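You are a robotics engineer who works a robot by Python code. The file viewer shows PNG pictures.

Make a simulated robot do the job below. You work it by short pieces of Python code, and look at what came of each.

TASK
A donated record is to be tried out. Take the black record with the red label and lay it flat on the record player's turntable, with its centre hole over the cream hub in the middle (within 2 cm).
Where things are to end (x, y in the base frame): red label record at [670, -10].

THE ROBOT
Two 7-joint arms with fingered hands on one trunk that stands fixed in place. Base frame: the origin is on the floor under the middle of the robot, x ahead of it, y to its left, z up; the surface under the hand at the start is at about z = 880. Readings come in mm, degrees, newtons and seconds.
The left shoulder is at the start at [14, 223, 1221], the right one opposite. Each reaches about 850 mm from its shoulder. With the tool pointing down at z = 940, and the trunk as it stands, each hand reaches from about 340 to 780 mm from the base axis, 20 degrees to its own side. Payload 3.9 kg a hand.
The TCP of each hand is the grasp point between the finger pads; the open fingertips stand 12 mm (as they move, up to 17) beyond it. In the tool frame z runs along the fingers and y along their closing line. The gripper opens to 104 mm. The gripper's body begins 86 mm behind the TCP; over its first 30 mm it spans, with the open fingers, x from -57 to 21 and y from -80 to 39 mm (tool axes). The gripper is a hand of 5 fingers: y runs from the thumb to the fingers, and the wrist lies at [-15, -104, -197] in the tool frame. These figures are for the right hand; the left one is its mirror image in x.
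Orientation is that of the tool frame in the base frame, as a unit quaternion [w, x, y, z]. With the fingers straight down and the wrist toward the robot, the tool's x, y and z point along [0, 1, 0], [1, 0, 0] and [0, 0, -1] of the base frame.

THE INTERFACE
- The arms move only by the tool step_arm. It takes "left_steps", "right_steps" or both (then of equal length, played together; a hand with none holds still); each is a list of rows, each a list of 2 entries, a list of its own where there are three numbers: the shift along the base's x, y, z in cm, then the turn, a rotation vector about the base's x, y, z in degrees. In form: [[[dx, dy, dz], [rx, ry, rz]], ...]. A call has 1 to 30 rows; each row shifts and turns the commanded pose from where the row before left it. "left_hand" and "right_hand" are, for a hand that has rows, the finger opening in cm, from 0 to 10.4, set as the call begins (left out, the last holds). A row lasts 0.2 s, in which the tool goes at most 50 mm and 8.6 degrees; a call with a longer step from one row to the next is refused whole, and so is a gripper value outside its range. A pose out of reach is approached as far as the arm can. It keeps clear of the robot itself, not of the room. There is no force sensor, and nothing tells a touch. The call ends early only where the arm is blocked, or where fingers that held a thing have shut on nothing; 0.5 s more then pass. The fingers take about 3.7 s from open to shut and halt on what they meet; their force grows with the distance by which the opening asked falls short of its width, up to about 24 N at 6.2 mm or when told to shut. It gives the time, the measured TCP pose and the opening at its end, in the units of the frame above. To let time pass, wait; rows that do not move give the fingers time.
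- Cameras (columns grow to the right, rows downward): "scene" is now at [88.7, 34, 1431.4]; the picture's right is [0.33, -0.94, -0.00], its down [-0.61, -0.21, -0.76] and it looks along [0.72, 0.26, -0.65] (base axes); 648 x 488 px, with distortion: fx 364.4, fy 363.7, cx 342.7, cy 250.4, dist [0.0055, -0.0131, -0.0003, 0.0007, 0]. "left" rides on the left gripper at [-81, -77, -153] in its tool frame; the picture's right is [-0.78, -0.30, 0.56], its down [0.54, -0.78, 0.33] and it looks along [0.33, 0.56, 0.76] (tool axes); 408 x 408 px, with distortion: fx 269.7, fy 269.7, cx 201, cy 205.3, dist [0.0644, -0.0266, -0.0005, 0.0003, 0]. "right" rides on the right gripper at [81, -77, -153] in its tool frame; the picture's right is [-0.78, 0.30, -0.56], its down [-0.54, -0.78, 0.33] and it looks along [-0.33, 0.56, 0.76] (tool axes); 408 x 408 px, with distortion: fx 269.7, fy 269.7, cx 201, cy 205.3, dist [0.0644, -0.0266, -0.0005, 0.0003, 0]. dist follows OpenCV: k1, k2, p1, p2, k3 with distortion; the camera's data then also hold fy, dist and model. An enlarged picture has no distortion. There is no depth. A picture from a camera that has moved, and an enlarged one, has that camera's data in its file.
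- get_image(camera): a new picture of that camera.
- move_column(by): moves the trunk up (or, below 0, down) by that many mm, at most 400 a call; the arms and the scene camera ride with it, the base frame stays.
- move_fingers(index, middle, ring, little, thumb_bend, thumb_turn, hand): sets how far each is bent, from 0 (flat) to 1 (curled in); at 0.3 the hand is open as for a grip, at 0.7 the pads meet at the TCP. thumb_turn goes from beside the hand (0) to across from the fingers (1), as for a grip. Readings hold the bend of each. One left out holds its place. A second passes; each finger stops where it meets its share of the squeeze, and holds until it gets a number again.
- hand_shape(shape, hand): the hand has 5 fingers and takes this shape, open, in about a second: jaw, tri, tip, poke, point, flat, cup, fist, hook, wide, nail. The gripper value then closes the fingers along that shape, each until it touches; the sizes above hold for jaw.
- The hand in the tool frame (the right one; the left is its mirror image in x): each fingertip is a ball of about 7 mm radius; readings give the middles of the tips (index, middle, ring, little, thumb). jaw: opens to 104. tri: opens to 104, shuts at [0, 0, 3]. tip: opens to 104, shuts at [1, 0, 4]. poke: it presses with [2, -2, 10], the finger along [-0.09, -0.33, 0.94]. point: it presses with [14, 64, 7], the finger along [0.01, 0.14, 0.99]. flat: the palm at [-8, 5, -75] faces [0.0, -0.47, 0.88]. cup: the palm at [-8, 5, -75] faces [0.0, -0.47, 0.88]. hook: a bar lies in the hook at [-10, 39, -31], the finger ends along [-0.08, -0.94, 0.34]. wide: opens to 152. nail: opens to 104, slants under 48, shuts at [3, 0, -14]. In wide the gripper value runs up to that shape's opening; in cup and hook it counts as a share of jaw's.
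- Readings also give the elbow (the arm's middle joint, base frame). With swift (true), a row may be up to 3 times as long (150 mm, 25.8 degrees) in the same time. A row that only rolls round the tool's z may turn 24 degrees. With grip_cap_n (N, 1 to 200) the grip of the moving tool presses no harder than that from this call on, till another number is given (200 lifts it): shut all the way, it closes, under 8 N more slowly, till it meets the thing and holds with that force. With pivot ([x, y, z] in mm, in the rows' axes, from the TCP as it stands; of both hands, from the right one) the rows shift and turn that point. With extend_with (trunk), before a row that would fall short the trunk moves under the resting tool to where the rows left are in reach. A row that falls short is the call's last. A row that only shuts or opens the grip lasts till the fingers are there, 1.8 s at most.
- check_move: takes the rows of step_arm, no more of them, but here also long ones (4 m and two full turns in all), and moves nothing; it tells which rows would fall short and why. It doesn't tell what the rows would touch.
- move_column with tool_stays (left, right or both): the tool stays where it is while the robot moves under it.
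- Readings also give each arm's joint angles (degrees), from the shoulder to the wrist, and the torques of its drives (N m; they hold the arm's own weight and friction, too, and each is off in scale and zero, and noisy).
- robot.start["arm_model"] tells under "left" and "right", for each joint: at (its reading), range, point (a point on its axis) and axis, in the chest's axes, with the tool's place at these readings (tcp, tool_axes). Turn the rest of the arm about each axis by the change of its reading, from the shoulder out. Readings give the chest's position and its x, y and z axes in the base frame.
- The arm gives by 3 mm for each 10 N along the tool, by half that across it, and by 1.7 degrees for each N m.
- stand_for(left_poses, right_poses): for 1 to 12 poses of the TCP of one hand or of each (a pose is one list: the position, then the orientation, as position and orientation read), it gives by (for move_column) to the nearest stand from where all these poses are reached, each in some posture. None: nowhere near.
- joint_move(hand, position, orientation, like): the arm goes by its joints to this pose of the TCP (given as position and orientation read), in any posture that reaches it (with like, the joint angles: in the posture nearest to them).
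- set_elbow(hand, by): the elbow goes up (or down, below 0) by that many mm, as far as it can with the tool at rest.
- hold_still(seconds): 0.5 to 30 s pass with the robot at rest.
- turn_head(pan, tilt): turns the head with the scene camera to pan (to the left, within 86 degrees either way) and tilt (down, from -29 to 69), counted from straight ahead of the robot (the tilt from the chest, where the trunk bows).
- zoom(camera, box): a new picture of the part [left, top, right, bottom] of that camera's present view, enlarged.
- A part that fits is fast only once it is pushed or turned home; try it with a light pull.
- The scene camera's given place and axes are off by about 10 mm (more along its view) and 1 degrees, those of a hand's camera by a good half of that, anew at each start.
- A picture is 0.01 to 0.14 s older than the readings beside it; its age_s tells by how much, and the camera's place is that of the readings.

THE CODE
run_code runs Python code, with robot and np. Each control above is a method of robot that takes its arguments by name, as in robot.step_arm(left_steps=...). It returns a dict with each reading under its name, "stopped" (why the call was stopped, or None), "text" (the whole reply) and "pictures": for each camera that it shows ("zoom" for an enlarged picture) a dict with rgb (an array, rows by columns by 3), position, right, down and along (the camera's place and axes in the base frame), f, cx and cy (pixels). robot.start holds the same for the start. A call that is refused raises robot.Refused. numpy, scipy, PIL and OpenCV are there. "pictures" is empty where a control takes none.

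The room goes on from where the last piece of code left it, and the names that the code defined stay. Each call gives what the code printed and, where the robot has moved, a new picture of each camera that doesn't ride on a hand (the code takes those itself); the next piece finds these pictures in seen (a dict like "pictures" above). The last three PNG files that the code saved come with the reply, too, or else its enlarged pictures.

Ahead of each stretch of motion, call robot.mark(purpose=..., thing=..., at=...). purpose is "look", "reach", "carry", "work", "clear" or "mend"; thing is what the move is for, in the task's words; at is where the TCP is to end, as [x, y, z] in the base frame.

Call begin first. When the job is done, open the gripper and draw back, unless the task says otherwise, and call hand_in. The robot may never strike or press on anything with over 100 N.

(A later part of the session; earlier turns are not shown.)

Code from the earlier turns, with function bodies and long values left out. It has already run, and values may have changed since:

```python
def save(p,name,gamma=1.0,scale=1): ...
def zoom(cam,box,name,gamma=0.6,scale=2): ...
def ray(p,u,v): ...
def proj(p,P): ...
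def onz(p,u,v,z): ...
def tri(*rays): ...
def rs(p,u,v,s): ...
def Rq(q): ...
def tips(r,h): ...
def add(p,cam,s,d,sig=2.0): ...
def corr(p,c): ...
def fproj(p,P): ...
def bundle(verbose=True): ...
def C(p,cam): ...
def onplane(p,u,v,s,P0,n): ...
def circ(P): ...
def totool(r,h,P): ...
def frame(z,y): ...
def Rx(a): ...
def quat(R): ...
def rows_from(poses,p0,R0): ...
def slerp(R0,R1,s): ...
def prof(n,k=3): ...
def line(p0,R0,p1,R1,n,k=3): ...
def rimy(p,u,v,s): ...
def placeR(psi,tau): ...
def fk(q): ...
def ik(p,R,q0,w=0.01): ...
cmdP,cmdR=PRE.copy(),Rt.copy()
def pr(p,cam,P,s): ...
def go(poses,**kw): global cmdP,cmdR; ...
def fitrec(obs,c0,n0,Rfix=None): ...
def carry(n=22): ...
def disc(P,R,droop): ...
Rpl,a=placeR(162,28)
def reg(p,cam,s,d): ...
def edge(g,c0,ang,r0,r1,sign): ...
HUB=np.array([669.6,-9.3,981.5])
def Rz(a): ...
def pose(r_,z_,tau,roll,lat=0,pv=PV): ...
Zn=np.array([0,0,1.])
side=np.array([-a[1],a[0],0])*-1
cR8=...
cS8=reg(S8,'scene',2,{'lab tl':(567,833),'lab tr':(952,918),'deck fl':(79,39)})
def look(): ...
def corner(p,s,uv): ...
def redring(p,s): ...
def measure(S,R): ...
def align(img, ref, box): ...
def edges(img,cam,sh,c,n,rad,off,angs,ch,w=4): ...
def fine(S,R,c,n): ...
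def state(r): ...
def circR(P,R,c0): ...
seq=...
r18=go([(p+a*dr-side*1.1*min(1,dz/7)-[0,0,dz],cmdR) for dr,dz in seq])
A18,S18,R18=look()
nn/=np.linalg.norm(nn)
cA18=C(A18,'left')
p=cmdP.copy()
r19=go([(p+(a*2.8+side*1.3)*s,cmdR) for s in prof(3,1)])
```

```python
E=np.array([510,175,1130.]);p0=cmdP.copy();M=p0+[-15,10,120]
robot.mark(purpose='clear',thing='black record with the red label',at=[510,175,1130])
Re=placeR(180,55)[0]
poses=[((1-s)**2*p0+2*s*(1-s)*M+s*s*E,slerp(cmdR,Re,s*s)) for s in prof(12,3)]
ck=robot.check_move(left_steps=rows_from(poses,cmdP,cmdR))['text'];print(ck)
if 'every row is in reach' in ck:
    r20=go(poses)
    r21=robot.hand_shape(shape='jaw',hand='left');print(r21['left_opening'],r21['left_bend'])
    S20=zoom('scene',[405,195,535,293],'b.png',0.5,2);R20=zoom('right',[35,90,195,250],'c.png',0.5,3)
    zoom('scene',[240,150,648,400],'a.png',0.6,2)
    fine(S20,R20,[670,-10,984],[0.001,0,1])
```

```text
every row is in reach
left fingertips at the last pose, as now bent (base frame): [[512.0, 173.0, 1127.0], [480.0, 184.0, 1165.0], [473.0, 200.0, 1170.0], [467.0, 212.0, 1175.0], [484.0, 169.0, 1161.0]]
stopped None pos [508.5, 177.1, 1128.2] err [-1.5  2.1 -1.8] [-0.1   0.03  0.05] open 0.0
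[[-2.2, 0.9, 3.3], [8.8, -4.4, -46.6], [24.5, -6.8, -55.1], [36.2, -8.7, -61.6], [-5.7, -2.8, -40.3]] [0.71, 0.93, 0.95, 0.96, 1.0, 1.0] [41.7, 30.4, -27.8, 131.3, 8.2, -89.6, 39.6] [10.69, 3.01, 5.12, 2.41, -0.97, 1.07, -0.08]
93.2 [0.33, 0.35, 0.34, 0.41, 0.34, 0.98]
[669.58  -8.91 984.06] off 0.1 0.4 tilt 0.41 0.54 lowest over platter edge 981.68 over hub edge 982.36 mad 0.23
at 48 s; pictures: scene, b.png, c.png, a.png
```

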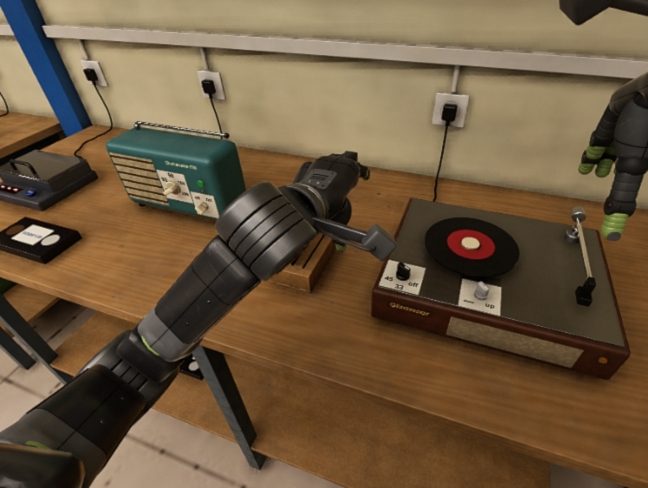

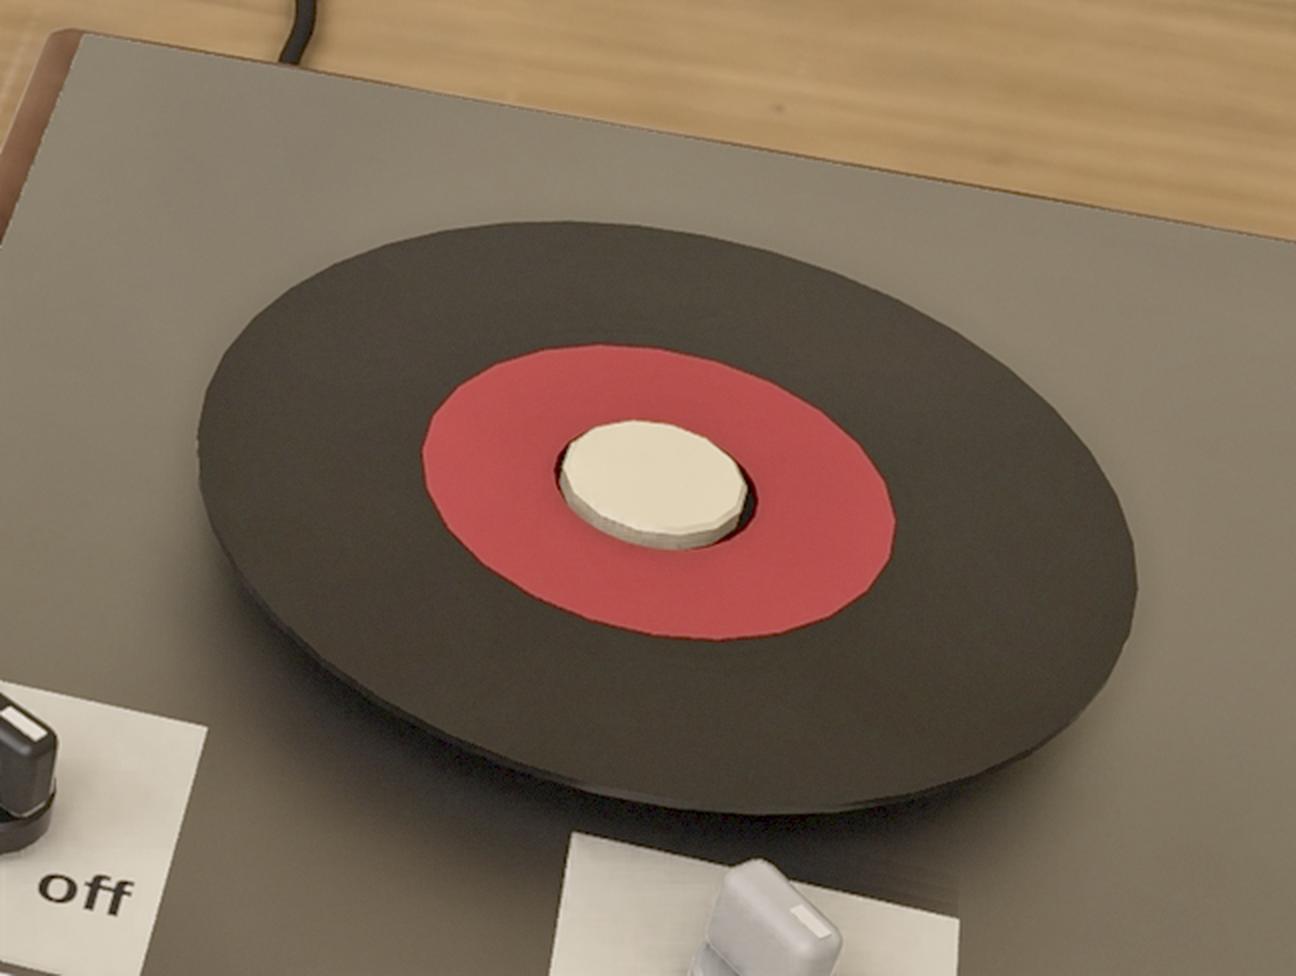

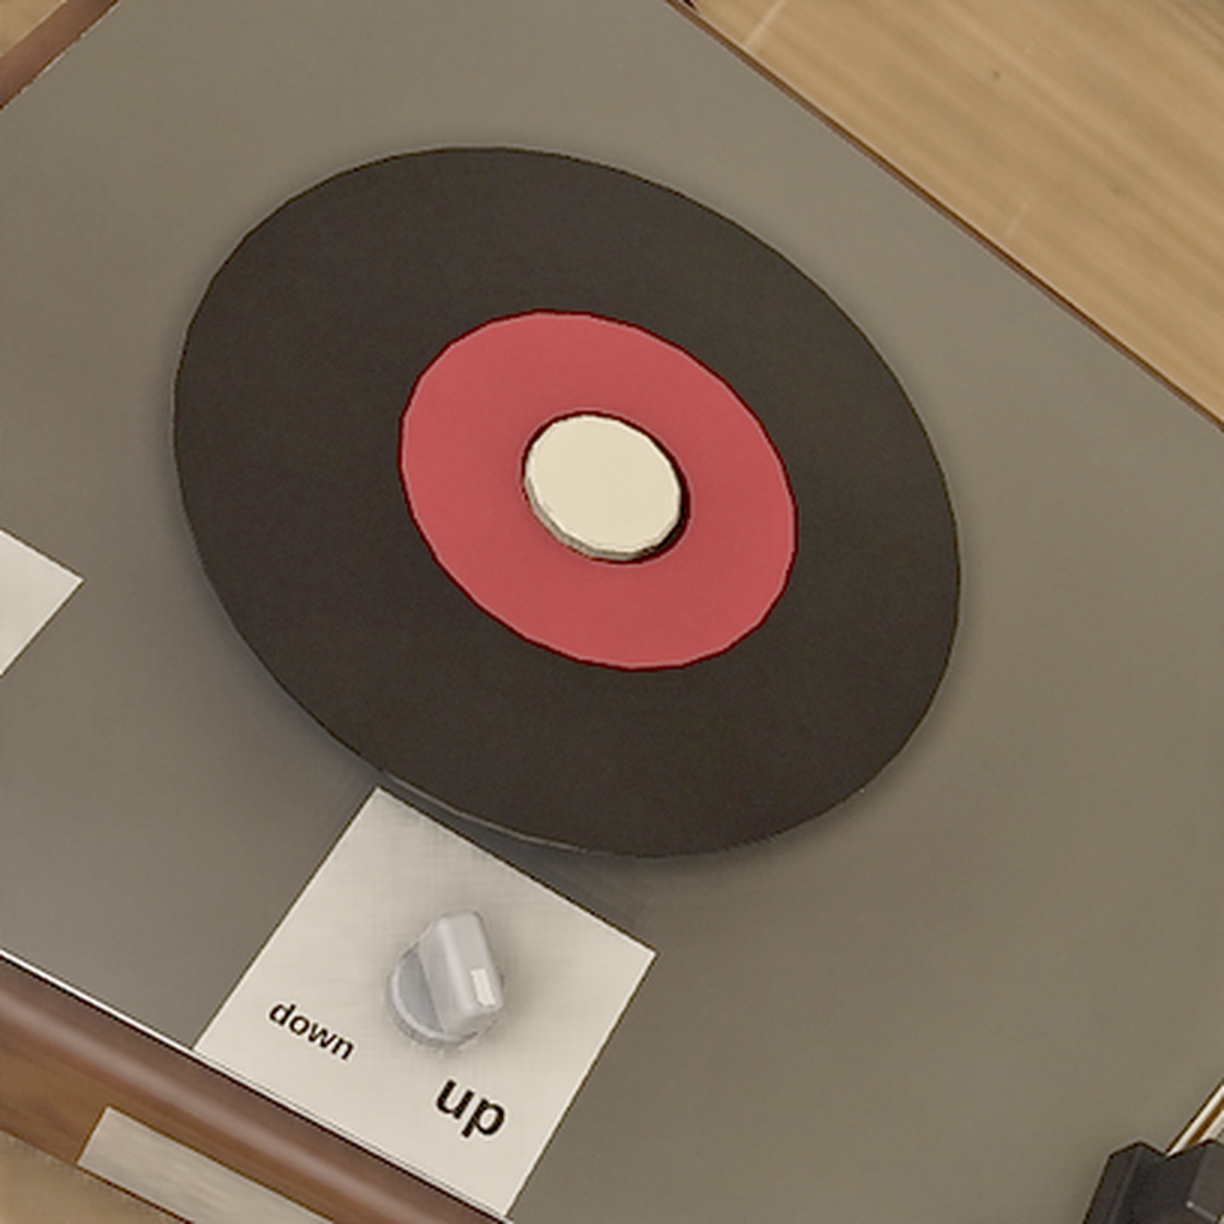

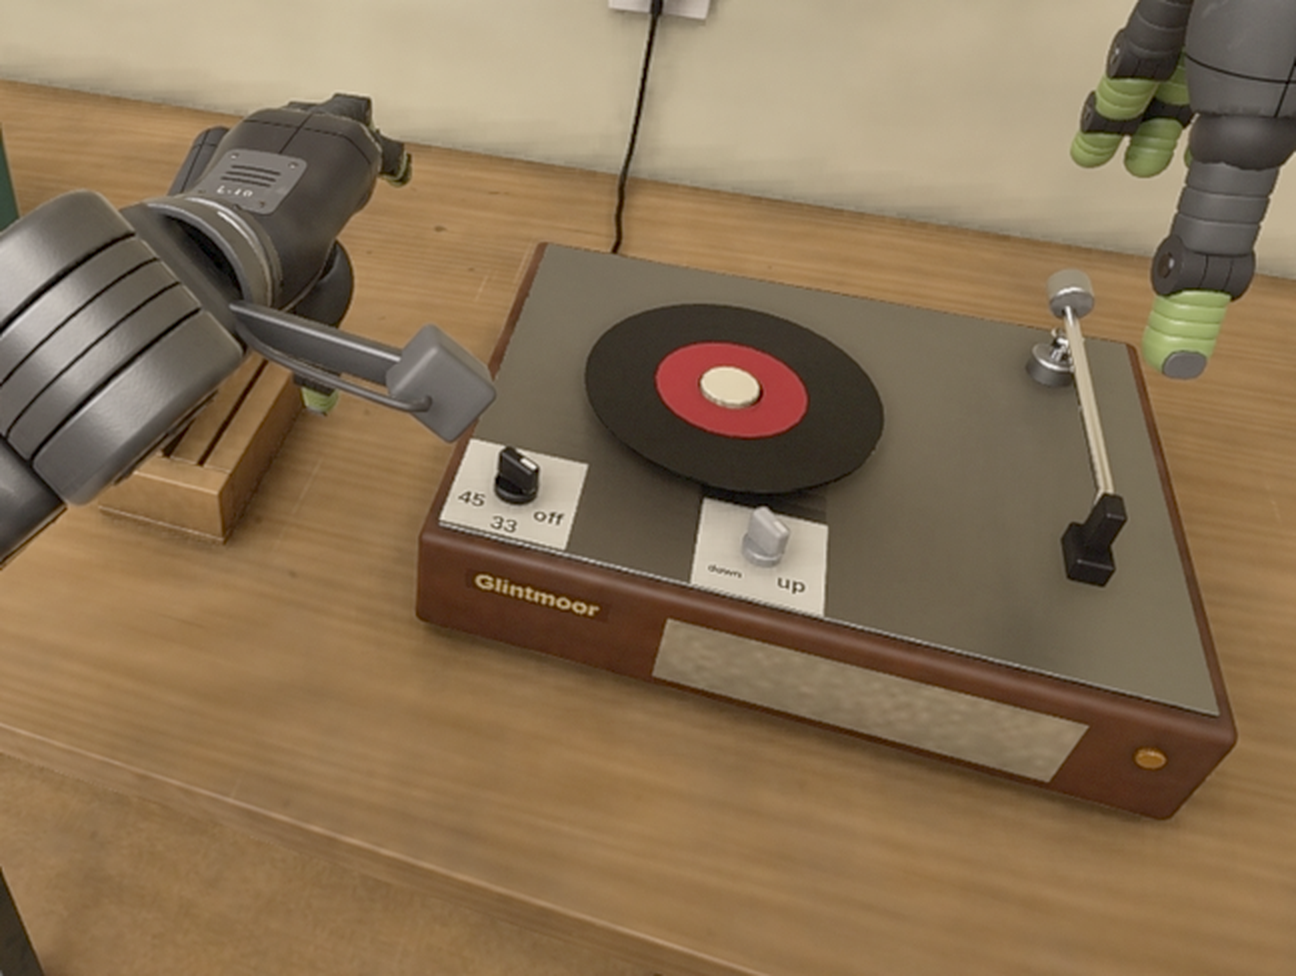

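Request:
hand_in()

```text
Handed in.
```

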